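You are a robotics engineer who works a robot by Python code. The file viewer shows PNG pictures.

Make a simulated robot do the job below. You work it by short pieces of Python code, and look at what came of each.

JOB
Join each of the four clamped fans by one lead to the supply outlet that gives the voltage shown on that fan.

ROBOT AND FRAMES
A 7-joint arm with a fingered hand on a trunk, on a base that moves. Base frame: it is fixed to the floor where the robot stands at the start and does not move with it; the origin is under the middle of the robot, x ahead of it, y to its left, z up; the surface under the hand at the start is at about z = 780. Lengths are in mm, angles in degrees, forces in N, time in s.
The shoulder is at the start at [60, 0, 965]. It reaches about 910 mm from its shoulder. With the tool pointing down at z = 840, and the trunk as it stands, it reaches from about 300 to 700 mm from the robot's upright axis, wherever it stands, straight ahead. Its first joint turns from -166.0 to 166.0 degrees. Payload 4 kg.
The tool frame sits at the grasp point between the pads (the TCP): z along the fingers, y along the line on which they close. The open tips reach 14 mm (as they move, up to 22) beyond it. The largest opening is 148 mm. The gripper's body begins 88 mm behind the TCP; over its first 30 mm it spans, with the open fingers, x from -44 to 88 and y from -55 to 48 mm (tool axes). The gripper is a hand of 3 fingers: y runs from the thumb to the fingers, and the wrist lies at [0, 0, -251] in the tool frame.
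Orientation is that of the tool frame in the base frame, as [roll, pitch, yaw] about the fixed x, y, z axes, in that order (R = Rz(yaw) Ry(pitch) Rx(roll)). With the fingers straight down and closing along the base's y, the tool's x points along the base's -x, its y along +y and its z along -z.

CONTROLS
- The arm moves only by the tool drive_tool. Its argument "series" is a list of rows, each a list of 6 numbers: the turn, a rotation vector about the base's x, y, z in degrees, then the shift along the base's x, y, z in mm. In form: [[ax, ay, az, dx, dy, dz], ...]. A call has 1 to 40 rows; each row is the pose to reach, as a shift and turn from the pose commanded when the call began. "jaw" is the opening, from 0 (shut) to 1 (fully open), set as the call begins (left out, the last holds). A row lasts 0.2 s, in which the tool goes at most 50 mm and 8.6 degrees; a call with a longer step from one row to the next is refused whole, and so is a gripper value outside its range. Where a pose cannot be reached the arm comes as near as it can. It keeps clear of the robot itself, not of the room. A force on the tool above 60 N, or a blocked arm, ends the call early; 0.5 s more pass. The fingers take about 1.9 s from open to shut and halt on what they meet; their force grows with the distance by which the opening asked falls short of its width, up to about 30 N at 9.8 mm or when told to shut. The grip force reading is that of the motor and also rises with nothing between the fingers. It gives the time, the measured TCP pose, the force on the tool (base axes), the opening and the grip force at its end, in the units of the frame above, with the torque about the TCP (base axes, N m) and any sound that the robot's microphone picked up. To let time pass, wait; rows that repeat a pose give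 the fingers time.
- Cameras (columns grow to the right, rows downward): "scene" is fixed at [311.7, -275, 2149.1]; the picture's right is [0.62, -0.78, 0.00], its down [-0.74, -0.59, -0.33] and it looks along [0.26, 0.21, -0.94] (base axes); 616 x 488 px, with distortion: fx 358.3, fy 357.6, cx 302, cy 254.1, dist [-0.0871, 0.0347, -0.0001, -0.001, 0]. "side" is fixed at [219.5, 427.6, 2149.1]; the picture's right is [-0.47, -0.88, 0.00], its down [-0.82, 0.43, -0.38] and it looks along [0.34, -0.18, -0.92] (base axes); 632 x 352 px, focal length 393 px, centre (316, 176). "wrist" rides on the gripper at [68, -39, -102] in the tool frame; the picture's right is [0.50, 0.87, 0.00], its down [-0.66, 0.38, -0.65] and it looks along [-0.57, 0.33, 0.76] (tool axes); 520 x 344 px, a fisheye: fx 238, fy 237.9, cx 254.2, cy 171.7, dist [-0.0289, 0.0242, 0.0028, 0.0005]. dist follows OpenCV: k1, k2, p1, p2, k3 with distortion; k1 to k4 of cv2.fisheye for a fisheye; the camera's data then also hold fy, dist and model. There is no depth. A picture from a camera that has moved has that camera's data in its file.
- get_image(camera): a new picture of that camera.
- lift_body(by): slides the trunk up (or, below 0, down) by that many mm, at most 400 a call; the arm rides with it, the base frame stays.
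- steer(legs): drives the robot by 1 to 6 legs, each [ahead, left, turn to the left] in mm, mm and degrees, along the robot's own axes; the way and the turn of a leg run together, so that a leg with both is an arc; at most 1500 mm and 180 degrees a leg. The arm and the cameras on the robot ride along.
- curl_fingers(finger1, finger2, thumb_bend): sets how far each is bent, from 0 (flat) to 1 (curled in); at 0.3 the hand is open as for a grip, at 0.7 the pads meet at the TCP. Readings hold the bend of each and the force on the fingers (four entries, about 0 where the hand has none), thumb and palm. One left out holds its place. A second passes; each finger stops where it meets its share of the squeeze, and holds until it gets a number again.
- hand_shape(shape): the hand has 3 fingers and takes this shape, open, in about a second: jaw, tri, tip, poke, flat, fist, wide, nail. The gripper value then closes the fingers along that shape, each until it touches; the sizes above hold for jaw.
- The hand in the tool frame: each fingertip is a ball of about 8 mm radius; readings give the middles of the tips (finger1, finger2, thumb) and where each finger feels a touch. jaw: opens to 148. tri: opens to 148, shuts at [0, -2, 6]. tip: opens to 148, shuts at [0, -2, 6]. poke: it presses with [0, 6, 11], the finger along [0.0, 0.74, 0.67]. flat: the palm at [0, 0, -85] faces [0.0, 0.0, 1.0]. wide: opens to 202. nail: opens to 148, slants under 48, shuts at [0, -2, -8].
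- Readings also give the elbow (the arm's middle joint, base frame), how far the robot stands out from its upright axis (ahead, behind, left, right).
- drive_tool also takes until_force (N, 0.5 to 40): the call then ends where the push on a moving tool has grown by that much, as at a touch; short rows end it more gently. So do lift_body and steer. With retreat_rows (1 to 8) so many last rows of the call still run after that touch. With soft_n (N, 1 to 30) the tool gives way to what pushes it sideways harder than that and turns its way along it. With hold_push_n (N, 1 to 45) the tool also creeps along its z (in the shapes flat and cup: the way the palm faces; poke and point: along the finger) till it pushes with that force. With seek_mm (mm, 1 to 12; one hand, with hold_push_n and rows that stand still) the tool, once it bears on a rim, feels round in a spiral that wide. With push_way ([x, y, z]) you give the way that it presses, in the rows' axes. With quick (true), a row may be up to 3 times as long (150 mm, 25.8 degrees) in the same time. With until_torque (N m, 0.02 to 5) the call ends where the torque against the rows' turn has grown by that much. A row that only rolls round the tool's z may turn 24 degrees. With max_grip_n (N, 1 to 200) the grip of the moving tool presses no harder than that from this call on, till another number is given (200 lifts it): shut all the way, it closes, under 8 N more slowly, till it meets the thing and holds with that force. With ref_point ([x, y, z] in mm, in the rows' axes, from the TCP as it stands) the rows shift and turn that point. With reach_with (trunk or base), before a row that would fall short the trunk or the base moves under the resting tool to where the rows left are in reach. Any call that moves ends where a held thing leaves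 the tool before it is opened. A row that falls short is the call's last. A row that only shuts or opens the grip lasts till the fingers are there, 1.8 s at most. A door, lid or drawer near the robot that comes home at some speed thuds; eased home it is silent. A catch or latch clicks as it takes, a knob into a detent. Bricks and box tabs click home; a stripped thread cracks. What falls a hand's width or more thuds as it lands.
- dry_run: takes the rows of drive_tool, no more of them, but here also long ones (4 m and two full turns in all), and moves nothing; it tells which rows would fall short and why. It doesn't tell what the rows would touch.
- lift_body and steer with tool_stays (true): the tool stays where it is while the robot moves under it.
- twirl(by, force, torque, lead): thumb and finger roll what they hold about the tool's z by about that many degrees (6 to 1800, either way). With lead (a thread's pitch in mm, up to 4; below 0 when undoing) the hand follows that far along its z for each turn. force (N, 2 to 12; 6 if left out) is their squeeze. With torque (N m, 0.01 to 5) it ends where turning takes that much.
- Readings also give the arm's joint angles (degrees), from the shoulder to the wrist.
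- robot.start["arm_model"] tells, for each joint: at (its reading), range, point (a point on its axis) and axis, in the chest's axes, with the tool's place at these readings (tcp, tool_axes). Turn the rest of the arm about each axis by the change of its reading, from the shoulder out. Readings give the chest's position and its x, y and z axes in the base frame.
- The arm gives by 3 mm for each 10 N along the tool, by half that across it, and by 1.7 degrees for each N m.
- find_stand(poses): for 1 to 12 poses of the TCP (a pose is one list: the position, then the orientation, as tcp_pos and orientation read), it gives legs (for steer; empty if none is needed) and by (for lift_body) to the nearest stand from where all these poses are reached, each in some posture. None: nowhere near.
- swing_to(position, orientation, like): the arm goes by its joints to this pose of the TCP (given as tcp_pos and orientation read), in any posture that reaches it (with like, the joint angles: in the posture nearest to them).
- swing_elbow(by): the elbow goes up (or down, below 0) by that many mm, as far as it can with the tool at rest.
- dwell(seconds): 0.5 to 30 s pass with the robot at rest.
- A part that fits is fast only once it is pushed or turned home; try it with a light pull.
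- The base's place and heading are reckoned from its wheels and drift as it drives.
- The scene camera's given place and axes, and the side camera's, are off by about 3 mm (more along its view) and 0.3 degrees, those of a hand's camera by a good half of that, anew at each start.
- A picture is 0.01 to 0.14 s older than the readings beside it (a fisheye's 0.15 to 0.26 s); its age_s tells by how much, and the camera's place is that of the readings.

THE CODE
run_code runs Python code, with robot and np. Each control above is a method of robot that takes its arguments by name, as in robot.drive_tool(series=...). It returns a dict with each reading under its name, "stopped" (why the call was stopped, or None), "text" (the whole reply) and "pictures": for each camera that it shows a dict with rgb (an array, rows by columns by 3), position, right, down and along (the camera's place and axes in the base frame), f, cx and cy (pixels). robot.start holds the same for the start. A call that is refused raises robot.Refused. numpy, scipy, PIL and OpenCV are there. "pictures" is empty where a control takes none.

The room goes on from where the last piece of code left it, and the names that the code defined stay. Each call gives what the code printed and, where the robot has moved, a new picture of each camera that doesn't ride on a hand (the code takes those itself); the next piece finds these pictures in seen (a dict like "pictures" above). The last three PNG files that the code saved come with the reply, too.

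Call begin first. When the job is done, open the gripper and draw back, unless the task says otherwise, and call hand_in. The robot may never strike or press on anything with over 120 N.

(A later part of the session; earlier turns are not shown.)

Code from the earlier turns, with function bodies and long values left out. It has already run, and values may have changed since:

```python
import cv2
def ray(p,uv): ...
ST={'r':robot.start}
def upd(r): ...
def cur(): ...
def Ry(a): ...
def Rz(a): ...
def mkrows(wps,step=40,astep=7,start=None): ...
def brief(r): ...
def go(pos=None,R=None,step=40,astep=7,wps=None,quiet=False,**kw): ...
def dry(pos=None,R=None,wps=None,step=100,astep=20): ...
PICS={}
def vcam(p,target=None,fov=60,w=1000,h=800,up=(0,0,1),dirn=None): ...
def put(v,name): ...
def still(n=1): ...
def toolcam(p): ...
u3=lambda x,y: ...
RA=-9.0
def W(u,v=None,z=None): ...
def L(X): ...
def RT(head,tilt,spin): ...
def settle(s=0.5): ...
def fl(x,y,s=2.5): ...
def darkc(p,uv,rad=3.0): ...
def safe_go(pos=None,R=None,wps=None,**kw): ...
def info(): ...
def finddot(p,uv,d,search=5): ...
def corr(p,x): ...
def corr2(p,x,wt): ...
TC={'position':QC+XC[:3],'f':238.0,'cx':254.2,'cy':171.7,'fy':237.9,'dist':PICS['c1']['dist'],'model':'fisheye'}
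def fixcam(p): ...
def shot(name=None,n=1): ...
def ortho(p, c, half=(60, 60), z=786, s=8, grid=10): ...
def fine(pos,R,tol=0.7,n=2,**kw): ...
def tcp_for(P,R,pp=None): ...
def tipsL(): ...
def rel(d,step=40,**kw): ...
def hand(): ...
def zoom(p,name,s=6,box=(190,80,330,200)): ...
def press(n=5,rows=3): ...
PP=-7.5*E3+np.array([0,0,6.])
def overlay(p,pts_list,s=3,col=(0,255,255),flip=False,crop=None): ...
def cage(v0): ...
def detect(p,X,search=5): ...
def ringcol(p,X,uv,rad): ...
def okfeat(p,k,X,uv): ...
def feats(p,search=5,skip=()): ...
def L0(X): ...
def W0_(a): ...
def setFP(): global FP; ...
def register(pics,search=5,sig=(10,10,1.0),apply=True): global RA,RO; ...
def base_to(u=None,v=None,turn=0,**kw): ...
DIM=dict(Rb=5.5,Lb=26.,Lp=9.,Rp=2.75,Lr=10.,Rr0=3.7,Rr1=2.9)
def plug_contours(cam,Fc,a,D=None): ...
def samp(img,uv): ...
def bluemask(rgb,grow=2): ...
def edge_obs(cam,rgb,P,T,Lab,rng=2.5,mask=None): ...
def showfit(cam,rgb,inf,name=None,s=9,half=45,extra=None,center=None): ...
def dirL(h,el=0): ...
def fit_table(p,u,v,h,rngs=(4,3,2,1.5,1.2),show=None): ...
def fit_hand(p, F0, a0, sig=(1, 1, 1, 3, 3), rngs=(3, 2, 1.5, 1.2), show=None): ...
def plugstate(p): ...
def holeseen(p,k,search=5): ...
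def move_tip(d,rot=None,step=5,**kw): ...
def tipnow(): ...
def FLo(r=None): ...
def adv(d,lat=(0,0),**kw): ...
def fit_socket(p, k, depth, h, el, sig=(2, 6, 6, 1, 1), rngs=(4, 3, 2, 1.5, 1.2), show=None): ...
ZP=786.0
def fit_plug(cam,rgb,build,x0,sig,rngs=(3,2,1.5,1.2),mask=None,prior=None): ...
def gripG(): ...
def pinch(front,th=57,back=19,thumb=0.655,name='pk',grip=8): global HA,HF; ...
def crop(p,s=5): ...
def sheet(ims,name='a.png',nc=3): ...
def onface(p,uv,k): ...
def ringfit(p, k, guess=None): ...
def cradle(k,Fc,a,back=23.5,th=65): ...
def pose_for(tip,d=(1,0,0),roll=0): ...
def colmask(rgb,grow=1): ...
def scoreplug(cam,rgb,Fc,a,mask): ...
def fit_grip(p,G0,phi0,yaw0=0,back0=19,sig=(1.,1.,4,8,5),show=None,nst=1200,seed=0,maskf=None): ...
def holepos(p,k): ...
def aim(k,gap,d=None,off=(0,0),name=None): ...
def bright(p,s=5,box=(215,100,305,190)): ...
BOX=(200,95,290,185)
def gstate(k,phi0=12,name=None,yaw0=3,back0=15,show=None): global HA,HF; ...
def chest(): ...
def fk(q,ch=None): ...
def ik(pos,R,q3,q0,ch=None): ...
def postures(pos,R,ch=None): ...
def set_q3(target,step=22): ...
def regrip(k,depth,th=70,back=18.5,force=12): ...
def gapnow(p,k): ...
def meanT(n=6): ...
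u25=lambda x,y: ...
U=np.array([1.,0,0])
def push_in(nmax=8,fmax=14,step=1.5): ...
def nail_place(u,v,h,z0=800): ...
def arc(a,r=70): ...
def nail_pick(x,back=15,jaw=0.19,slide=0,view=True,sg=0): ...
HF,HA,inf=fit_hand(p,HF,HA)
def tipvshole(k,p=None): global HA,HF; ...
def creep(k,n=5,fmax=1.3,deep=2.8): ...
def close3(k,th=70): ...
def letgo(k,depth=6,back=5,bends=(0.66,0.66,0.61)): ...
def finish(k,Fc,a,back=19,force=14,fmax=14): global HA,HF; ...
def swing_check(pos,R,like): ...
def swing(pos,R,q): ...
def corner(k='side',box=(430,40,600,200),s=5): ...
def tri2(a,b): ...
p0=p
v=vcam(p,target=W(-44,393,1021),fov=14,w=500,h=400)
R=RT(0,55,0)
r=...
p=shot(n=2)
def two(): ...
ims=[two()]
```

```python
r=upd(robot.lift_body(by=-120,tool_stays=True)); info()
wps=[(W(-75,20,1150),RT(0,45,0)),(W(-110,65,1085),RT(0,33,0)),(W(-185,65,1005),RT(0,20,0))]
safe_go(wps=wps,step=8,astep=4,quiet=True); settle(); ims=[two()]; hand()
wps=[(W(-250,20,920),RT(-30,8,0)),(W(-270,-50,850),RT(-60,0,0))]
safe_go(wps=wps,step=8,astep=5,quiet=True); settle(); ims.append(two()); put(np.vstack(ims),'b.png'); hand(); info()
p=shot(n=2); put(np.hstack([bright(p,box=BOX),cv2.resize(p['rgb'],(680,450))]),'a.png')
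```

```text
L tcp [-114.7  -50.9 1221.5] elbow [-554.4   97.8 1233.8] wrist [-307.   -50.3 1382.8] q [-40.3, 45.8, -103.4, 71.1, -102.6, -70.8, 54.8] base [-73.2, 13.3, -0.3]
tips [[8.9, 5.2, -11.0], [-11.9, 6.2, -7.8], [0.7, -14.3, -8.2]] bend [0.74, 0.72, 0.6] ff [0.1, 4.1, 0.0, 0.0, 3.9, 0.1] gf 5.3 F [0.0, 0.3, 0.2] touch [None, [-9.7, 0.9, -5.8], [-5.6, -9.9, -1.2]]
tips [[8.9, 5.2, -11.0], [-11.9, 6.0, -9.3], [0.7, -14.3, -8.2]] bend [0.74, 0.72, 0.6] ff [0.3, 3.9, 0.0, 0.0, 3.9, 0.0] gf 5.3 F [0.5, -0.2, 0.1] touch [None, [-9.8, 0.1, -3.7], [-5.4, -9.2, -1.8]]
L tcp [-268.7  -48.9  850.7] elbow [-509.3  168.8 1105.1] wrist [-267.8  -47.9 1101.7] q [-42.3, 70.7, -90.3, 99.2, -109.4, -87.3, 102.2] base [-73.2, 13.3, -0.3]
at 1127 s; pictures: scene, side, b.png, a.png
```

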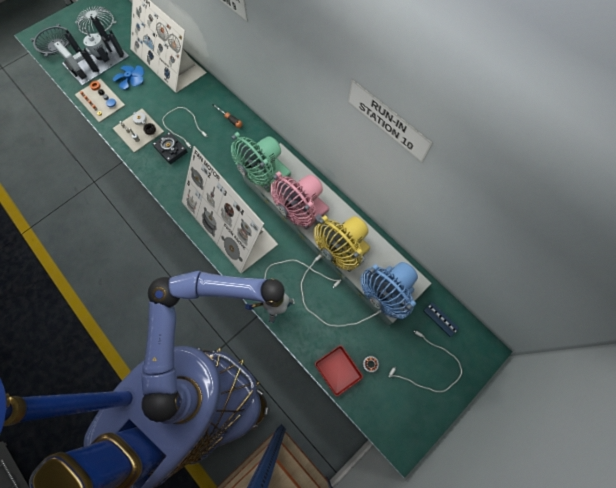

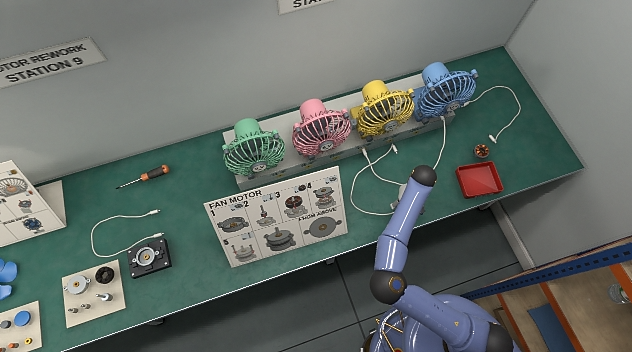

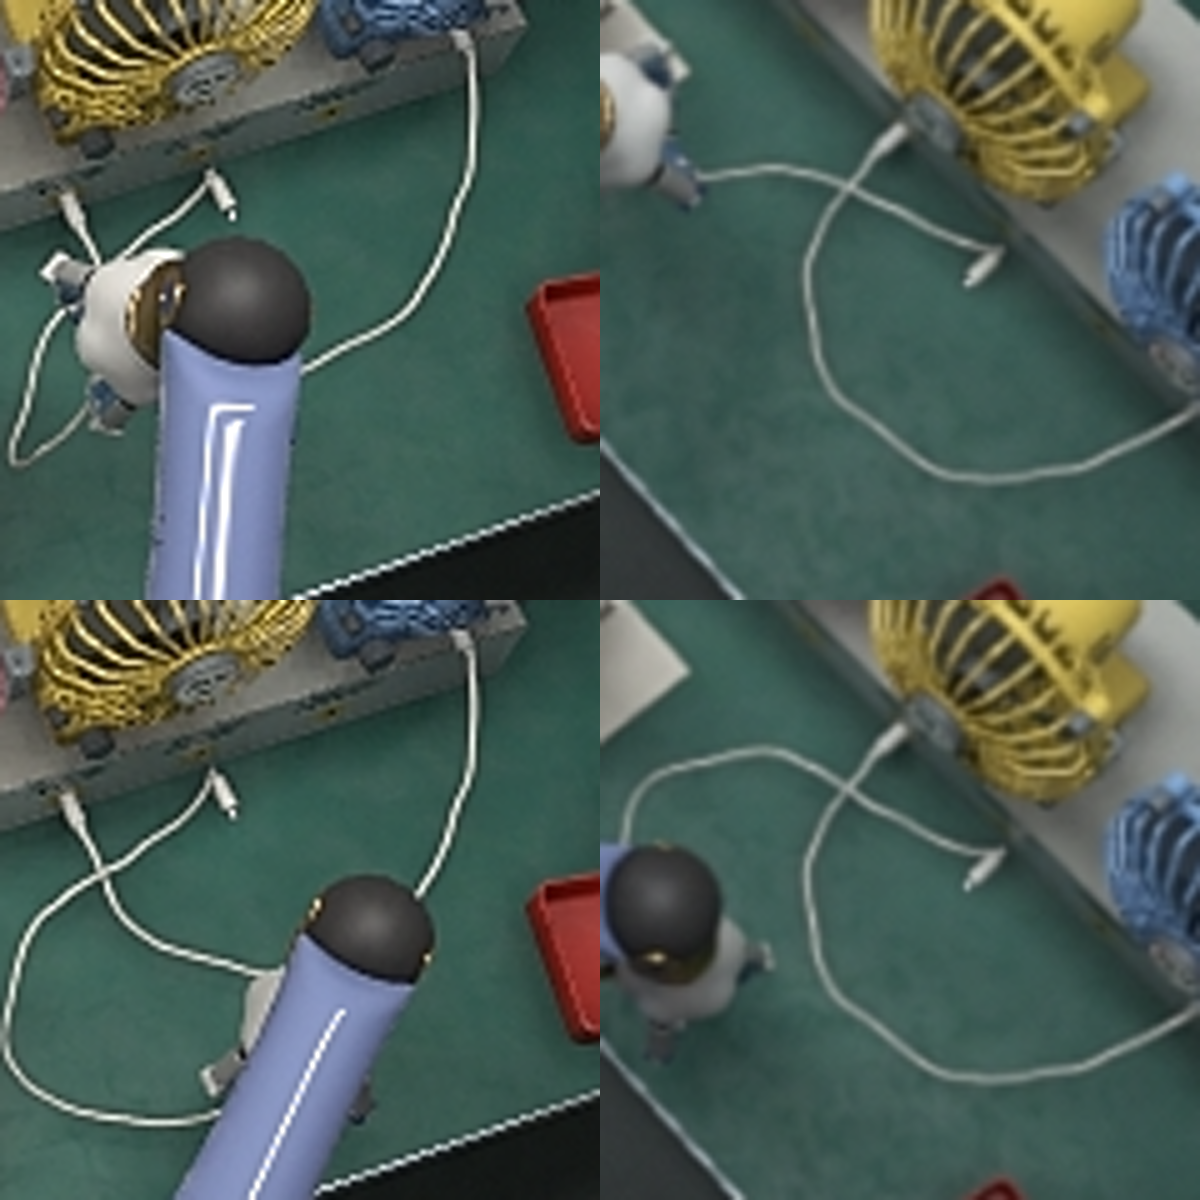

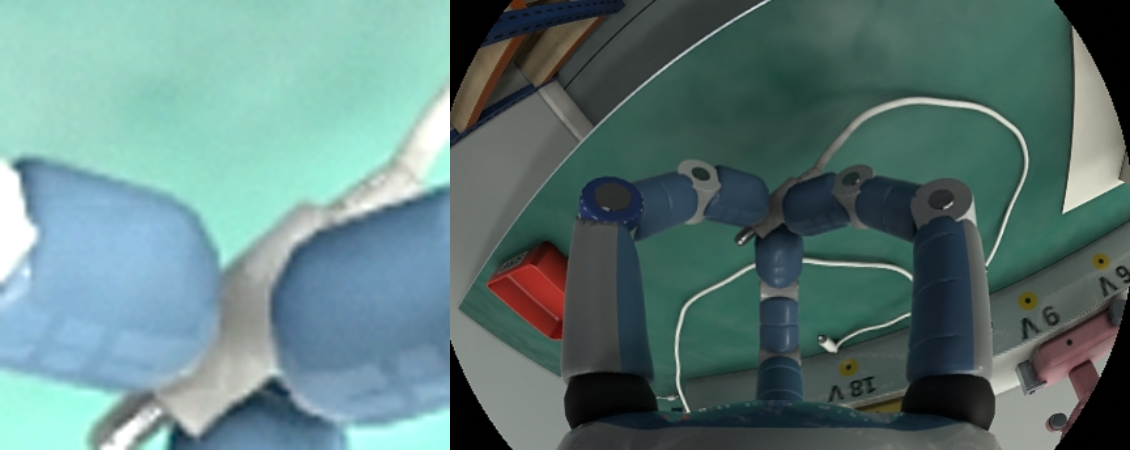

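```python
info(); hand()
safe_go(wps=[(W(-262,-90,820),RT(-45,0,0)),(W(-240,-115,803),RT(-25,0,0))],step=6,astep=4,quiet=True); settle()
r=rel([0,0,-28],step=1.5,until_force=2,quiet=True); print(r['stopped'] is not None,L(cur()[0]))
upd(robot.drive_tool(series=still(5),jaw=0.17)); rel([0,0,55],step=8,quiet=True); settle()
p=shot(n=2); put(np.hstack([ortho(p,(-240,-100),(80,80),z=786,s=4),cv2.resize(p['rgb'],(967,640))]),'a.png')
```

```text
L tcp [-268.7  -48.9  850.7] elbow [-509.3  168.8 1105.1] wrist [-267.8  -47.9 1101.7] q [-42.3, 70.7, -90.3, 99.2, -109.4, -87.3, 102.2] base [-73.2, 13.3, -0.3]
tips [[8.9, 5.2, -11.0], [-11.9, 6.0, -9.3], [0.7, -14.3, -8.2]] bend [0.74, 0.72, 0.6] ff [0.3, 3.9, 0.0, 0.0, 3.9, 0.0] gf 5.3 F [0.5, -0.2, 0.1] touch [None, [-9.8, 0.1, -3.7], [-5.4, -9.2, -1.8]]
True [-241.4 -117.6  791.7]
at 1138 s; pictures: scene, side, a.png
```

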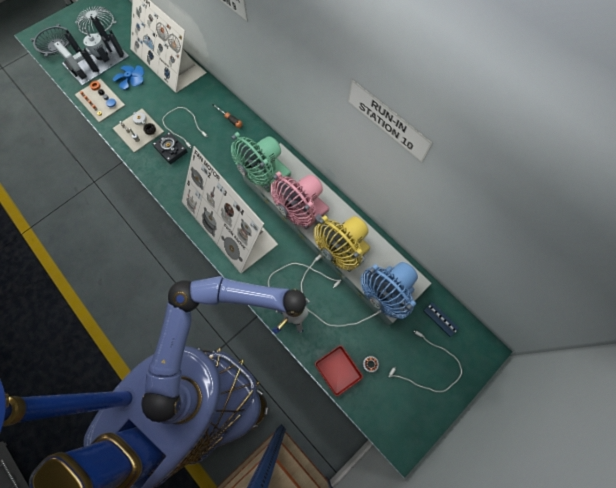

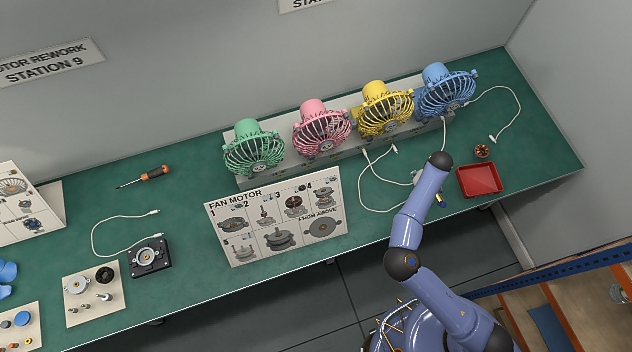

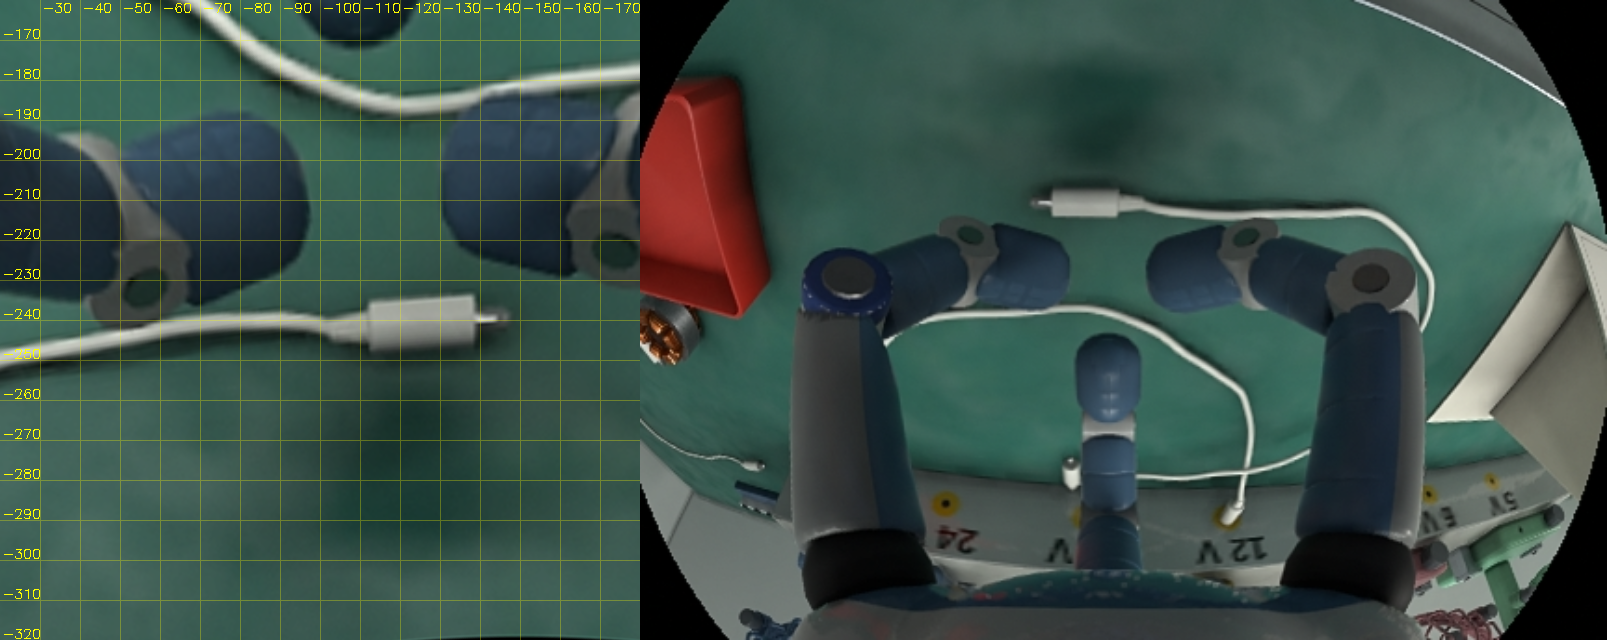

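```python
register([p],search=10); x,inf=fit_table(p,-240,-138,-86)
Rp=RT(x[2],57,-90); postures(W(-241,-112,800),Rp)
wps=[(W(-245,-110,880),RT(-25,0,0)),(W(-245,-100,880),RT(x[2],20,-90)),(W(-243,-105,840),Rp)]
dry(wps=wps,step=40,astep=7); print(ST['r']['chest position'])
```

```text
reg ['o6', 'o24'] [-1.23, -2.03, 0.07] res med/max 0.27 0.51
table fit: front [-239.2, -135.6, -86.3] 63 0.31
  q3 -75 elbow [-544.  223. 1018.] q [ -52.   84.  -75.   92. -155.  -54.   85.] | alt [ 25.  54. -95.] err 0
  q3 -50 elbow [-516.  171. 1116.] q [-42.  65. -50.  92. 166. -52. 113.] | alt [-14.  52. -67.] err 0
  q3 -25 elbow [-489.  102. 1163.] q [-26.  54. -25.  92. 139. -60. 132.] | alt [-41.  60. -48.] err 0
  q3 0 elbow [-465.   32. 1176.] q [ -9.  51.   0.  92. 121. -71. 143.] | alt [-59.  71. -37.] err 0
  q3 25 elbow [-445.  -39. 1163.] q [  9.  54.  25.  92. 106. -85. 149.] | alt [-74.  85. -31.] err 0
  q3 50 elbow [-427. -112. 1116.] q [  24.   65.   50.   92.   89. -102.  151.] | alt [-91. 102. -29.] err 0
every row is in reach
fingertips at the last pose, as now bent (base frame): [[451.0, -100.0, 836.0], [487.0, -103.0, 836.0], [467.0, -118.0, 862.0]]
[-73.6, 13.0, 993.8]
at 1138 s; pictures: scene, side
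```

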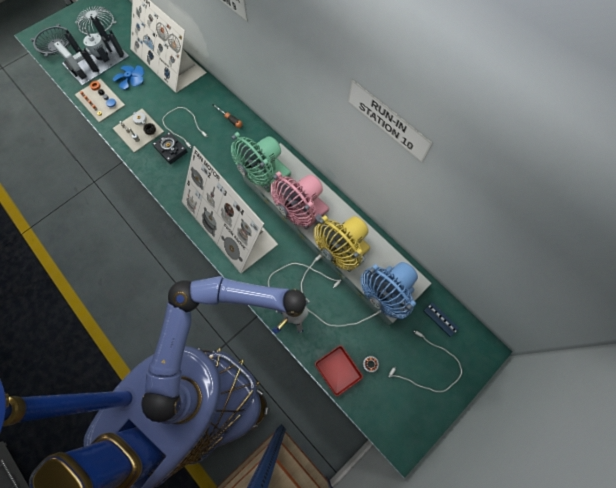

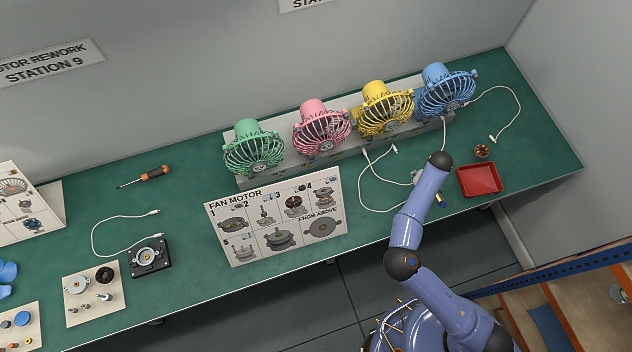

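```python
safe_go(W(-245,-110,885),RT(-25,0,0),step=15,quiet=True)
upd(robot.hand_shape(shape='jaw')); upd(robot.curl_fingers(finger1=0.625,finger2=0.625,thumb_bend=0.655))
safe_go(wps=[(W(-245,-110,880),RT(x[2],20,-90)),(W(-243,-112,845),Rp)],step=15,astep=5,quiet=True); info()
pinch(tuple(x)); info()
```

```text
L tcp [-241.5 -112.2  845. ] elbow [-553.6  226.1  949.5] wrist [-256.3   98.2  981. ] q [-54.1, 98.4, -96.2, 93.4, -131.8, -66.5, 64.9] base [-73.2, 13.3, -0.3]
table fit: front [-237.9, -136.8, -86.0] 63 0.17
corr [ 2.1 -1.3  0. ]
tips [[19.8, 12.0, 6.3], [-19.2, 11.9, 6.1], [0.9, -18.2, 6.3]] bend [0.62, 0.62, 0.65] ff [1.9, 1.8, 0.1, 0.0, 0.1, 0.0] gf 1.6 F [-0.2, -1.2, 3.3] touch [[23.0, 18.6, 10.7], [-22.4, 19.8, 11.0], None]
[-259.2 -115.6  789.  -220.3 -113.1  789.2] True
tips [[13.1, 7.0, 8.3], [-10.7, 4.6, 8.3], [-0.3, -17.1, 5.5]] bend [0.66, 0.67, 0.65] ff [3.1, 3.4, 0.0, 0.0, 0.0, 0.0] gf 2.9 F [0.6, 0.7, 3.2] touch [[8.1, 8.0, 9.6], [-3.5, 6.9, 8.9], None]
[-251.9 -121.4  787.5 -228.1 -121.1  789.5]
table fit: front [-235.7, -138.5, -81.3] 24 0.3
tips [[13.3, 8.8, 8.2], [-10.0, 5.5, 8.7], [-0.3, -17.1, 5.5]] bend [0.65, 0.67, 0.65] ff [2.5, 2.4, 0.0, 0.0, 0.0, 0.0] gf 2.5 F [-0.1, -0.4, -0.3] touch [[6.4, 9.2, 10.3], [-4.1, 9.2, 9.3], None]
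hand fit [0.7, 0.4, -0.1, -3.2, -1.8] 24 0.32 F [-0.7 -1.7 24.4] a [-0.057, -0.593, 0.803]
(array([-236.6, -148.7,  806.3]), array([ 0.1, -1. ,  0.1]))
L tcp [-239.8 -117.4  817.6] elbow [-550.3  221.5  934.4] wrist [-253.2   92.2  955. ] q [-53.3, 101.3, -94.7, 92.8, -129.0, -65.8, 65.7] base [-73.2, 13.3, -0.3]
at 1161 s; pictures: scene, side, a.png
```

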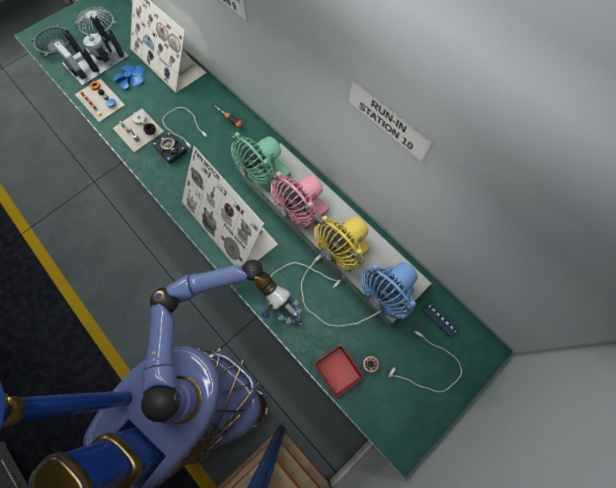

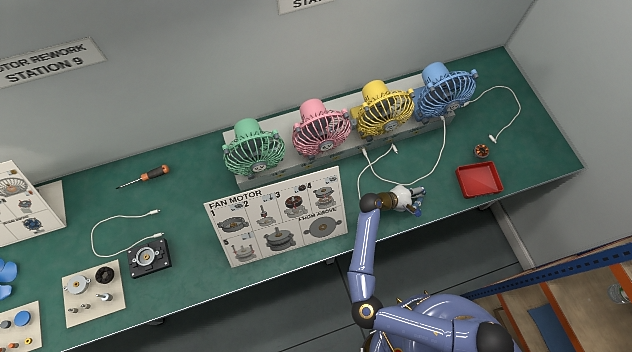

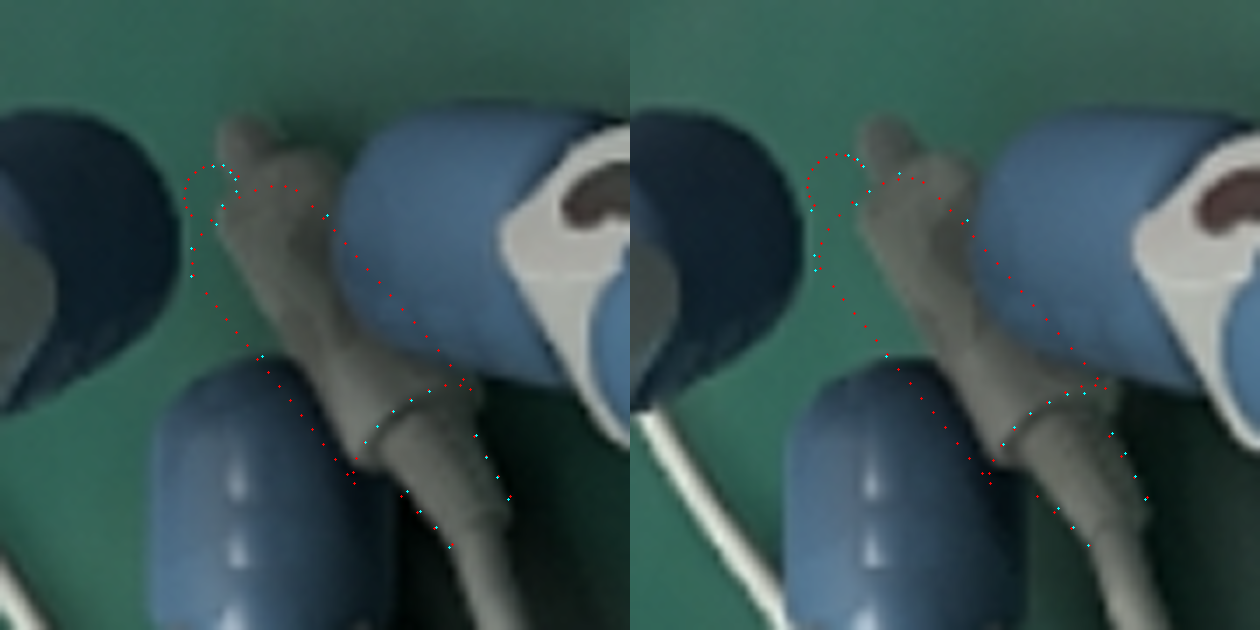

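```python
def refit_table(p,u,v,h):
    best=None
    for du in(-3,0,3):
        for dv in(-3,0,3):
            for dh in(-6,0,6):
                build=lambda x:(W(x[0],x[1],ZP),Rz(RA)@dirL(x[2]))
                x,inf=fit_plug(p,p['rgb'],build,[u+du,v+dv,h+dh],np.array([4,4,8.]),(3,2,1.5,1.2))
                s=inf['n']-30*inf['rms']
                if best is None or s>best[0]: best=(s,x,inf)
    print('refit',np.round(best[1],1),best[2]['n'],round(best[2]['rms'],2)); return best[1],best[2]
def redo_pinch_fit(u,v,h,name='pk'):
    global HF,HA
    p=PICS[name+'1']; x,inf=refit_table(p,u,v,h)
    HF=p['Rt'].T@(W(x[0],x[1],ZP)-p['tcp']); HA=p['Rt'].T@Rz(RA)@dirL(x[2]); i1=showfit(p,p['rgb'],inf,s=7)
    p=shot(n=3); HF,HA,inf=fit_hand(p,HF,HA); put(np.hstack([i1,showfit(TC,p['rgb'],inf,s=7)]),'a.png'); print(plugstate(p))
redo_pinch_fit(-239,-138,-88)
```

```text
refit [-240.4 -138.9  -89.4] 44 0.17
hand fit [0.6, 1.3, 0.2, 0.5, -0.5] 44 0.17 F [ 3.5 -0.  25.4] a [0.063, -0.539, 0.84]
(array([-241.9, -149. ,  803.8]), array([ 0., -1., -0.]))
at 1161 s; pictures: a.png
```

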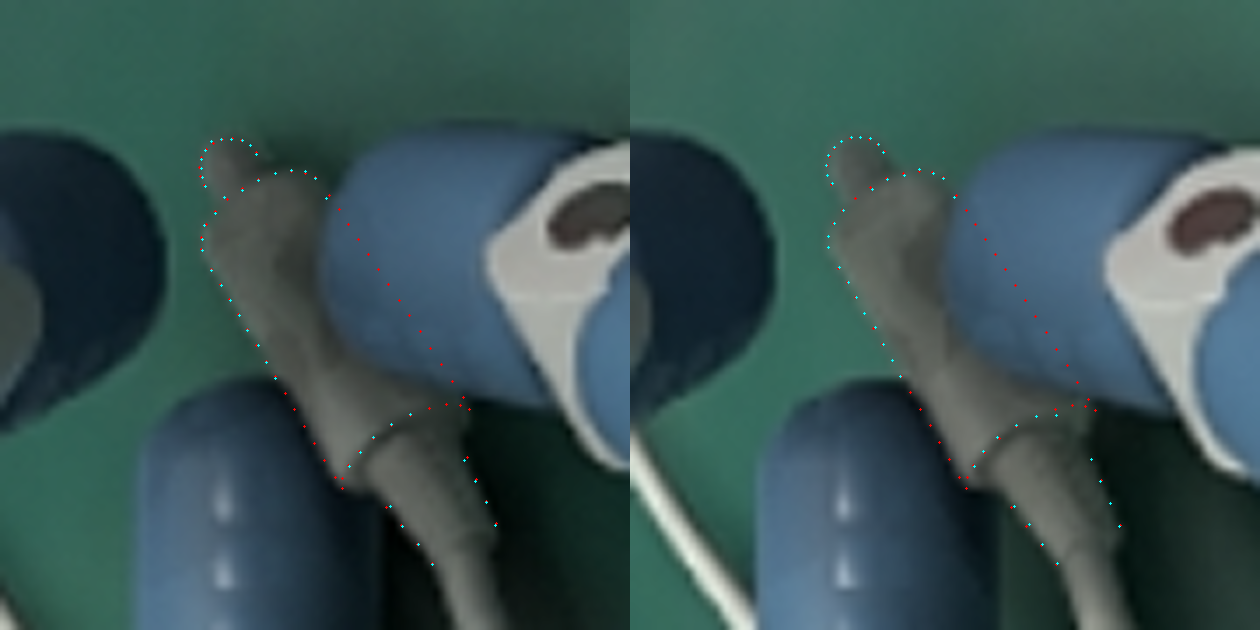

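```python
def pose_tip(tip,h,R0=None):
    R0=cur()[1] if R0 is None else R0; a=(R0@HA)@Rz(RA); h0=np.degrees(np.arctan2(a[1],a[0]))
    R=Rz(h-h0)@R0; return W(tip)-R@(HF+DIM['Lp']*HA),R
wps=[pose_tip((-230,-165,835),-80),pose_tip((-170,-200,835),-45),pose_tip((-100,-215,828),-12),pose_tip((-45,-221,815),0)]
safe_go(wps=wps,step=10,astep=4,quiet=True); settle(); hand(); info()
p=shot(n=3); HF,HA,inf=fit_hand(p,HF,HA); print(plugstate(p)); register([p],search=6)
put(np.hstack([showfit(TC,p['rgb'],inf,s=7),cv2.resize(p['rgb'],(952,630))]),'a.png')
```

```text
tips [[13.3, 8.8, 8.2], [-10.0, 5.5, 8.7], [-0.3, -17.1, 5.5]] bend [0.65, 0.67, 0.65] ff [1.9, 1.9, 0.0, 0.0, 0.0, 0.0] gf 2.6 F [0.1, 0.8, -0.1] touch [[7.3, 8.4, 10.3], [-3.9, 8.7, 7.8], None]
L tcp [ -75.9 -216.1  828.7] elbow [-419.2   64.2  993. ] wrist [-285.5 -228.3  966.1] q [-18.1, 89.5, -85.5, 98.6, -33.0, -75.0, -85.9] base [-73.2, 13.3, -0.3]
hand fit [0.3, 0.4, 0.2, -4.5, -1.2] 45 0.18 F [ 4.1 -0.7 24.8] a [0.084, -0.604, 0.793]
(array([ -44.7, -219.6,  816.4]), array([ 1. , -0. ,  0.1]))
reg ['o24'] [0.66, 2.27, -0.01] res med/max 0.0 0.0
at 1169 s; pictures: scene, side, a.png
```

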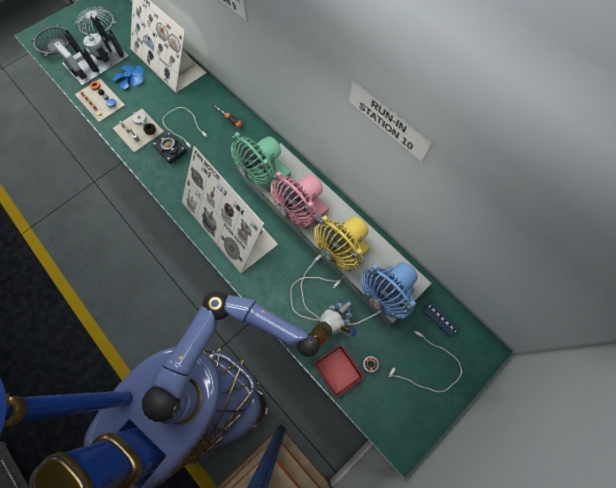

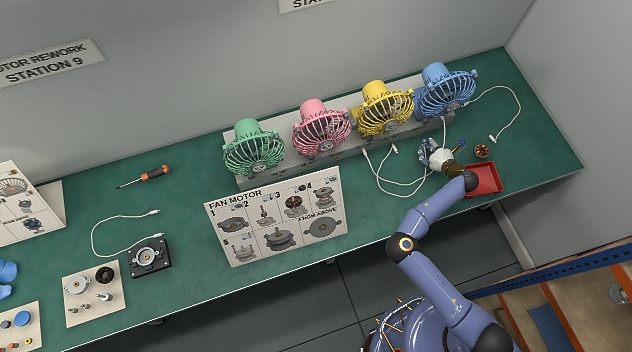

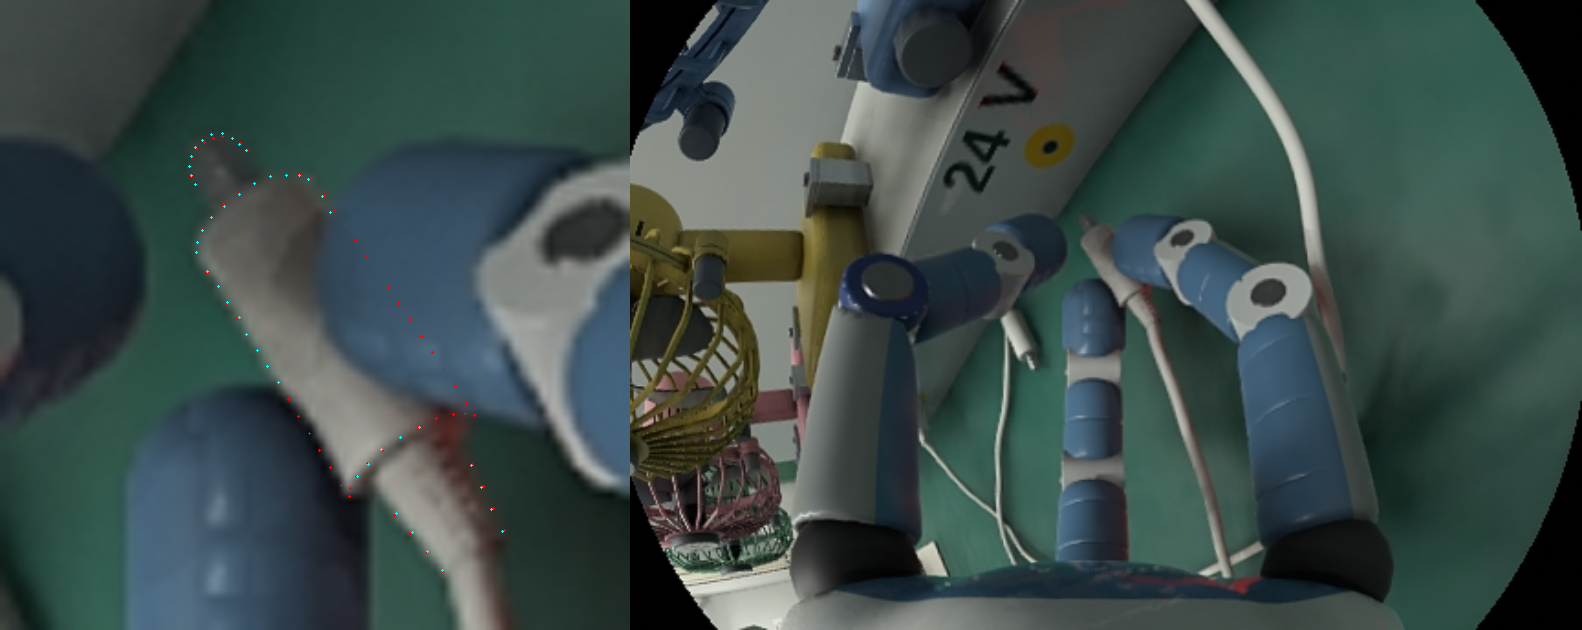

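```python
def approach(k):
    global HF,HA
    aim(k,20,U); p=shot(n=2); HF,HA,inf=fit_hand(p,HF,HA)
    aim(k,8,U); p=shot(n=2); HF,HA,inf=fit_hand(p,HF,HA)
    aim(k,4)
    creep(k,n=7,fmax=1.5,deep=2.3)
approach('o24')
```

```text
tip [ -45.3 -221.8  816.4] dir [99.7 -2.3  7.1] hole [   0.  -221.4  808.6] move [25.3  0.5 -7.8] rot [-0.   4.1  1.3]
hand fit [-0.1, 0.1, 0.2, -1.1, -0.8] 45 0.15 F [ 4.2 -0.8 24.8] a [0.097, -0.618, 0.78]
tip [ -19.3 -225.3  809.1] dir [100.   -1.9   1.8] hole [   0.  -222.2  808.9] move [11.3  3.1 -0.2] rot [-0.   1.   1.1]
hand fit [-0.1, 0.1, 0.2, -0.4, -0.2] 45 0.16 F [ 4.1 -0.8 25. ] a [0.1, -0.623, 0.776]
tip [  -7.8 -221.5  808.9] dir [100.   -0.1   0.6] hole [   0.  -221.1  807.5] move [ 3.8  0.4 -1.4] rot [0. 0. 0.]
hand fit [-0.1, 0.1, 0.2, -0.2, -0.0] 45 0.17 F [ 4.  -0.8 25.1] a [0.1, -0.626, 0.773]
   tip [  -3.6 -221.4  806.1] dir [100.   -0.1   1.1] tip on face [   0.  -218.1  801.2] hole [   0.  -222.7  809. ] F [ 0.   0.2 -0.1]
tip [  -3.2 -220.4  807.8] F [-0.1 -0.  -0.5] tips [ 13.3   8.8   8.2 -10.    5.5   8.7  -0.3 -17.1   5.5] ff [1.8 1.9 0. ]  
hand fit [-0.0, 0.1, 0.0, 0.4, 0.2] 41 0.19 F [ 3.9 -0.6 25.3] a [0.096, -0.621, 0.778]
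   tip [  -2.9 -220.9  807.5] dir [100.    0.3   0.4] tip on face [   0.  -218.2  803.5] hole [   0.  -221.5  808.5] F [-0.1 -0.  -0.5]
tip [  -2.2 -221.7  807.8] F [-0.1 -0.  -0.4] tips [ 13.3   8.8   8.2 -10.    5.5   8.7  -0.3 -17.1   5.5] ff [1.9 1.9 0. ]  
hand fit [-0.1, 0.0, 0.3, -1.3, -0.5] 43 0.21 F [ 4.  -0.9 25.3] a [0.104, -0.637, 0.764]
   tip [  -1.2 -221.7  808.2] dir [100.   -0.6   2.6] tip on face [   0.  -220.7  806.6] hole [   0.  -222.2  808.4] F [-0.1 -0.  -0.4]
tip [   0.4 -220.6  808.7] F [-0.2 -0.2 -0.1] tips [  9.2   5.6   5.9  -9.2   5.    6.2  -0.3 -17.1   5.5] ff [0. 0. 0.] stopped in row 4: the held thing left the tool; the commanded pose is now the measured one 
hand fit [-0.0, -0.5, 0.0, -1.1, -3.0] 24 0.3 F [ 4.8 -1.5 25.1] a [0.156, -0.648, 0.746]
   tip [   0.5 -222.6  809.9] dir [99.7 -5.8  4.5] tip on face [   0.  -223.1  810.6] hole [   0.  -221.7  808.7] F [-0.2 -0.2 -0.1]
tip [   2.2 -221.8  810.1] F [-0.1  0.1 -0. ] tips [  9.2   5.6   5.9  -9.2   5.    6.2  -0.3 -17.1   5.5] ff [0. 0. 0.]  
hand fit [-0.2, 1.3, -0.4, 0.3, -0.1] 24 0.3 F [ 4.5 -0.2 24.7] a [0.157, -0.644, 0.749]
   tip [   1.5 -222.   809.3] dir [99.7 -5.9  4. ] tip on face [   0.  -223.4  811.4] hole [   0.  -221.9  809.1] F [-0.1  0.1 -0. ]
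tip [   2.8 -220.9  808.7] F [ 0.3 -0.4  0.3] tips [  9.2   5.6   5.9  -9.2   5.    6.2  -0.3 -17.1   5.5] ff [0.  0.  0.1]  
hand fit [-0.3, 1.1, -0.5, 0.1, -0.2] 22 0.31 F [ 4.3  0.9 24.2] a [0.16, -0.642, 0.75]
   tip [   2.  -221.3  808.3] dir [99.7 -6.2  3.8] tip on face [   0.  -223.1  811.1] hole [   0.  -221.3  808.9] F [ 0.3 -0.4  0.3]
tip [   2.9 -220.7  808.7] F [-0.2  0.   0.1] tips [  9.2   5.6   5.9  -9.2   5.    6.2  -0.3 -17.1   5.5] ff [0. 0. 0.]  
hand fit [-0.3, 1.1, -0.5, 0.7, 0.8] 22 0.3 F [ 3.8  2.1 23.9] a [0.146, -0.633, 0.76]
   tip [   2.1 -221.3  807.5] dir [99.9 -4.8  2.5] tip on face [   0.  -223.2  810.4] hole [   0.  -221.7  808. ] F [-0.2  0.   0.1]
at 1180 s; pictures: scene, side, a.png
```

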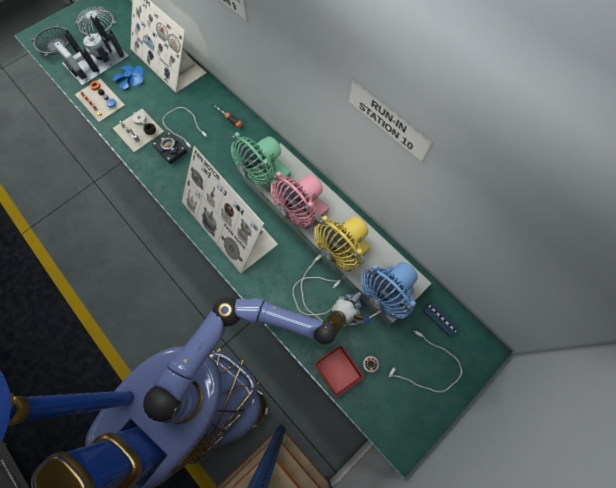

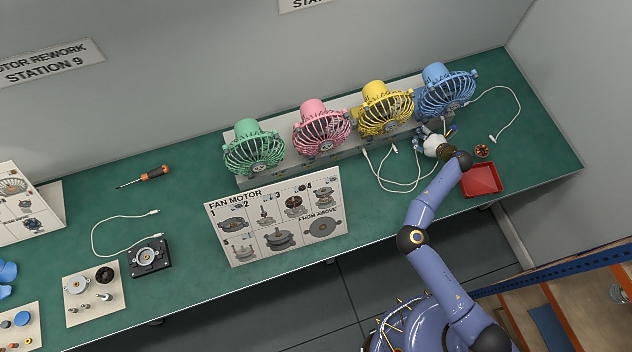

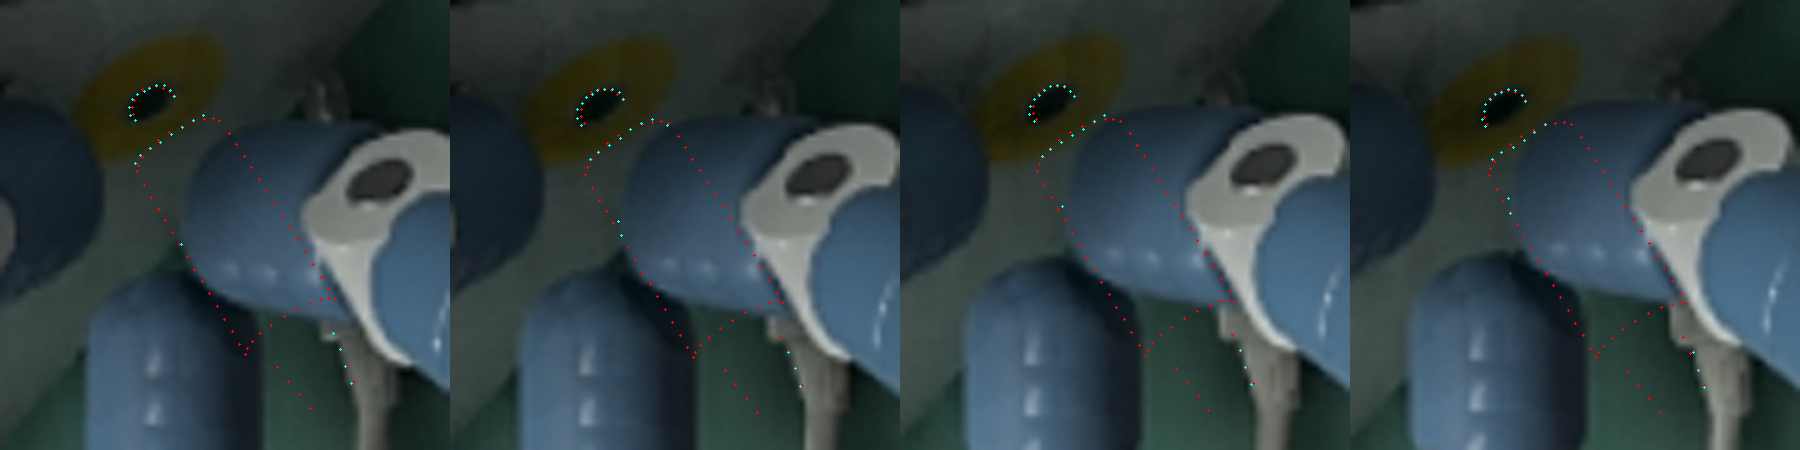

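```python
rel([-12,0,15],step=5,quiet=True); upd(robot.curl_fingers(finger1=0.60,finger2=0.60,thumb_bend=0.655))
safe_go(W(-50,-221,822),RT(0,57,-90),step=5,astep=2,quiet=True); settle()
p=shot(n=3); put(np.hstack([ortho(p,(-50,-221),(50,50),z=786,s=6),cv2.resize(p['rgb'],(907,600))]),'a.png')
x,inf=refit_table(p,-13,-222,0)
```

```text
refit [ -15.1 -221.8  -13.1] 47 0.31
at 1184 s; pictures: scene, side, a.png
```

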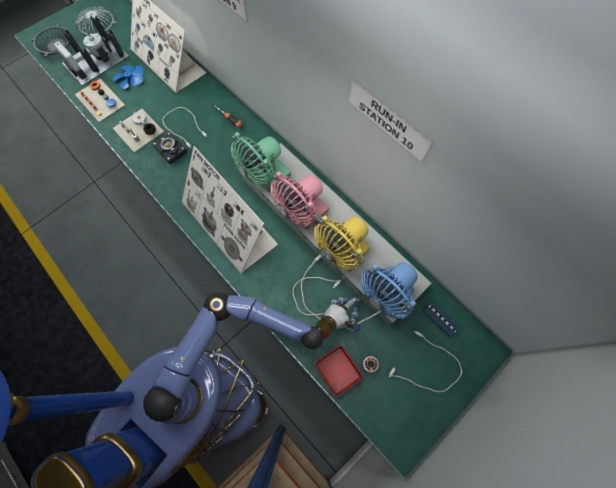

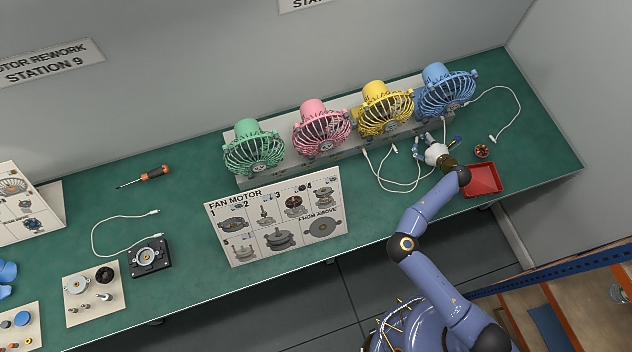

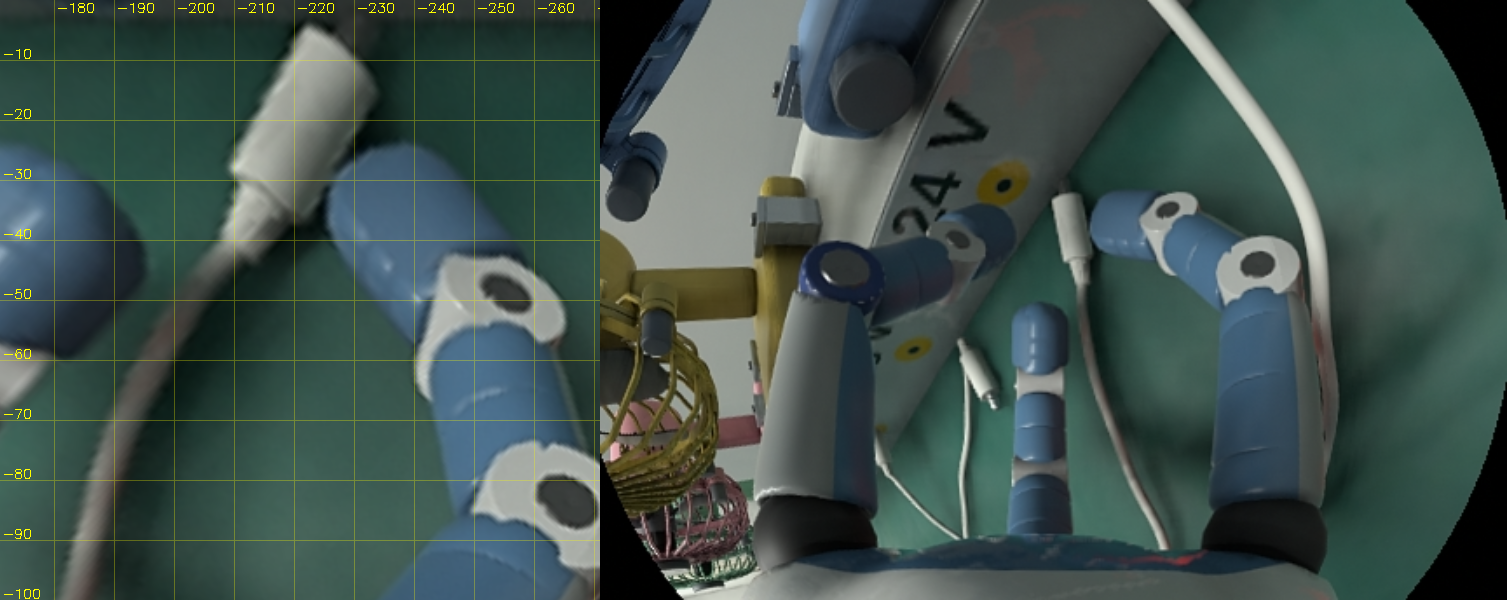

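```python
x,inf=refit_table(p,-11,-226.5,-29); x1,inf1=refit_table(p,-48,-128,185)
put(ortho(p,(-60,-170),(60,90),z=786,s=5),'a.png')
for nm,uv in (('f1 pip',(379,151)),('f1 dip',(326,120))): print(nm,ray(TC,uv))
```

```text
refit [ -10.6 -227.9  -28.7] 59 0.2
refit [ -41.7 -127.3  184.4] 61 0.26
f1 pip [-0.2  0.7  0.7]
f1 dip [-0.2  0.5  0.8]
at 1184 s; pictures: a.png
```

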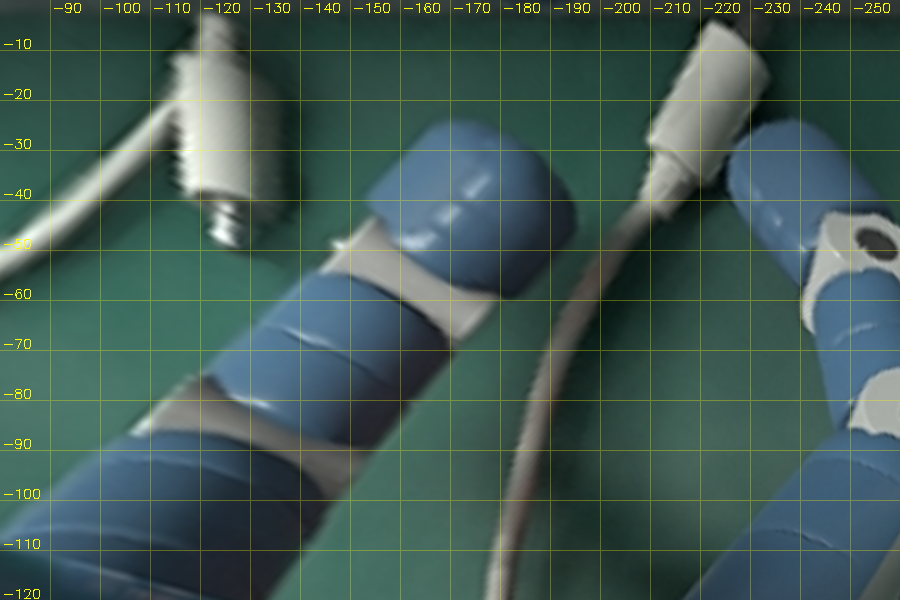

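```python
def pinch2(front,hh=None,th=57,back=19,thumb=0.655,name='pk',grip=8,hover=812):
    global HF,HA
    u,v,h=front; hh=h if hh is None else hh; R=RT(hh,th,-90); C=np.array([u,v,0])-back*dirL(h)
    upd(robot.drive_tool(series=still(1),max_grip_n=grip))
    upd(robot.curl_fingers(finger1=0.625,finger2=0.625,thumb_bend=thumb))
    safe_go(tcp_for(W(C+[0,0,hover]),R),R,step=12,astep=4,quiet=True)
    T=tcp_for(W(C+[0,0,799]),R); go(T,R,step=8,quiet=True); fine(T,R); settle()
    p=shot(name+'0'); x,inf=fit_table(p,u,v,h,rngs=(3,2,1.5,1.2))
    if inf['n']>=30:
        C2=np.array([x[0],x[1],0])-back*dirL(x[2]); d=C2-L(p['tcp']+p['Rt']@PP); d[2]=0; print('corr',d)
        if .7<np.linalg.norm(d)<6: rel(d,quiet=True)
        u,v,h=x
    r=rel([0,0,-15],step=1,until_force=2,quiet=True); hand()
    for b,dz in [(0.65,-2),(0.665,-2)]:
        upd(robot.curl_fingers(finger1=b,finger2=b)); rel([0,0,dz],quiet=True)
    upd(robot.curl_fingers(finger1=0.69,finger2=0.69)); hand(); print(tipsL()[:2].ravel())
    p=shot(name+'1',n=2); x,inf=refit_table(p,u+1,v,(h+hh)/2)
    HF=p['Rt'].T@(W(x[0],x[1],ZP)-p['tcp']); HA=p['Rt'].T@Rz(RA)@dirL(x[2]); i1=showfit(p,p['rgb'],inf,s=7)
    a=dirL(h); rel([0,0,7]-1.5*a,step=2.5,quiet=True); rel([0,0,15]-4*a,step=5,quiet=True); settle(); hand()
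    p=shot(name+'2',n=2); HF,HA,inf=fit_hand(p,HF,HA); put(np.hstack([i1,showfit(TC,p['rgb'],inf,s=7)]),'a.png'); print(plugstate(p))
pinch2(tuple(x),hh=-20)
```

```text
table fit: front [-10.4, -227.4, -29.0] 54 0.19
corr [0.6 0.4 0. ]
tips [[20.8, 11.6, 5.9], [-18.7, 11.2, 6.0], [0.6, -17.7, 5.8]] bend [0.62, 0.62, 0.65] ff [2.1, 2.2, 0.0, 0.0, 0.1, 0.0] gf 2.1 F [1.4, 0.8, 4.1] touch [[22.3, 18.7, 11.6], [-22.0, 19.5, 11.2], None]
tips [[11.6, 5.9, 7.4], [-12.2, 7.5, 7.0], [-0.7, -16.9, 6.3]] bend [0.67, 0.66, 0.65] ff [4.5, 4.6, 0.0, 0.0, 0.0, 0.0] gf 4.4 F [-1.2, 0.9, 3.7] touch [[8.3, 9.8, 10.1], [-9.0, 9.9, 8.6], None]
[ -29.4 -230.1  788.4  -22.4 -207.3  787.3]
refit [  -9.6 -228.4  -26.5] 37 0.15
tips [[10.4, 8.9, 6.6], [-13.3, 9.1, 7.9], [-0.7, -16.9, 6.3]] bend [0.66, 0.65, 0.65] ff [2.3, 2.3, 0.0, 0.1, 0.0, 0.0] gf 2.7 F [-0.1, -0.4, 0.3] touch [[5.2, 9.4, 8.6], [-6.9, 10.7, 8.3], None]
hand fit [-0.9, 1.2, -0.9, 2.3, -1.4] 32 0.31 F [ 2.1  0.2 23.6] a [0.137, -0.509, 0.85]
(array([  -6.3, -228.4,  805.7]), array([ 0.9, -0.5, -0. ]))
at 1200 s; pictures: scene, side, a.png
```

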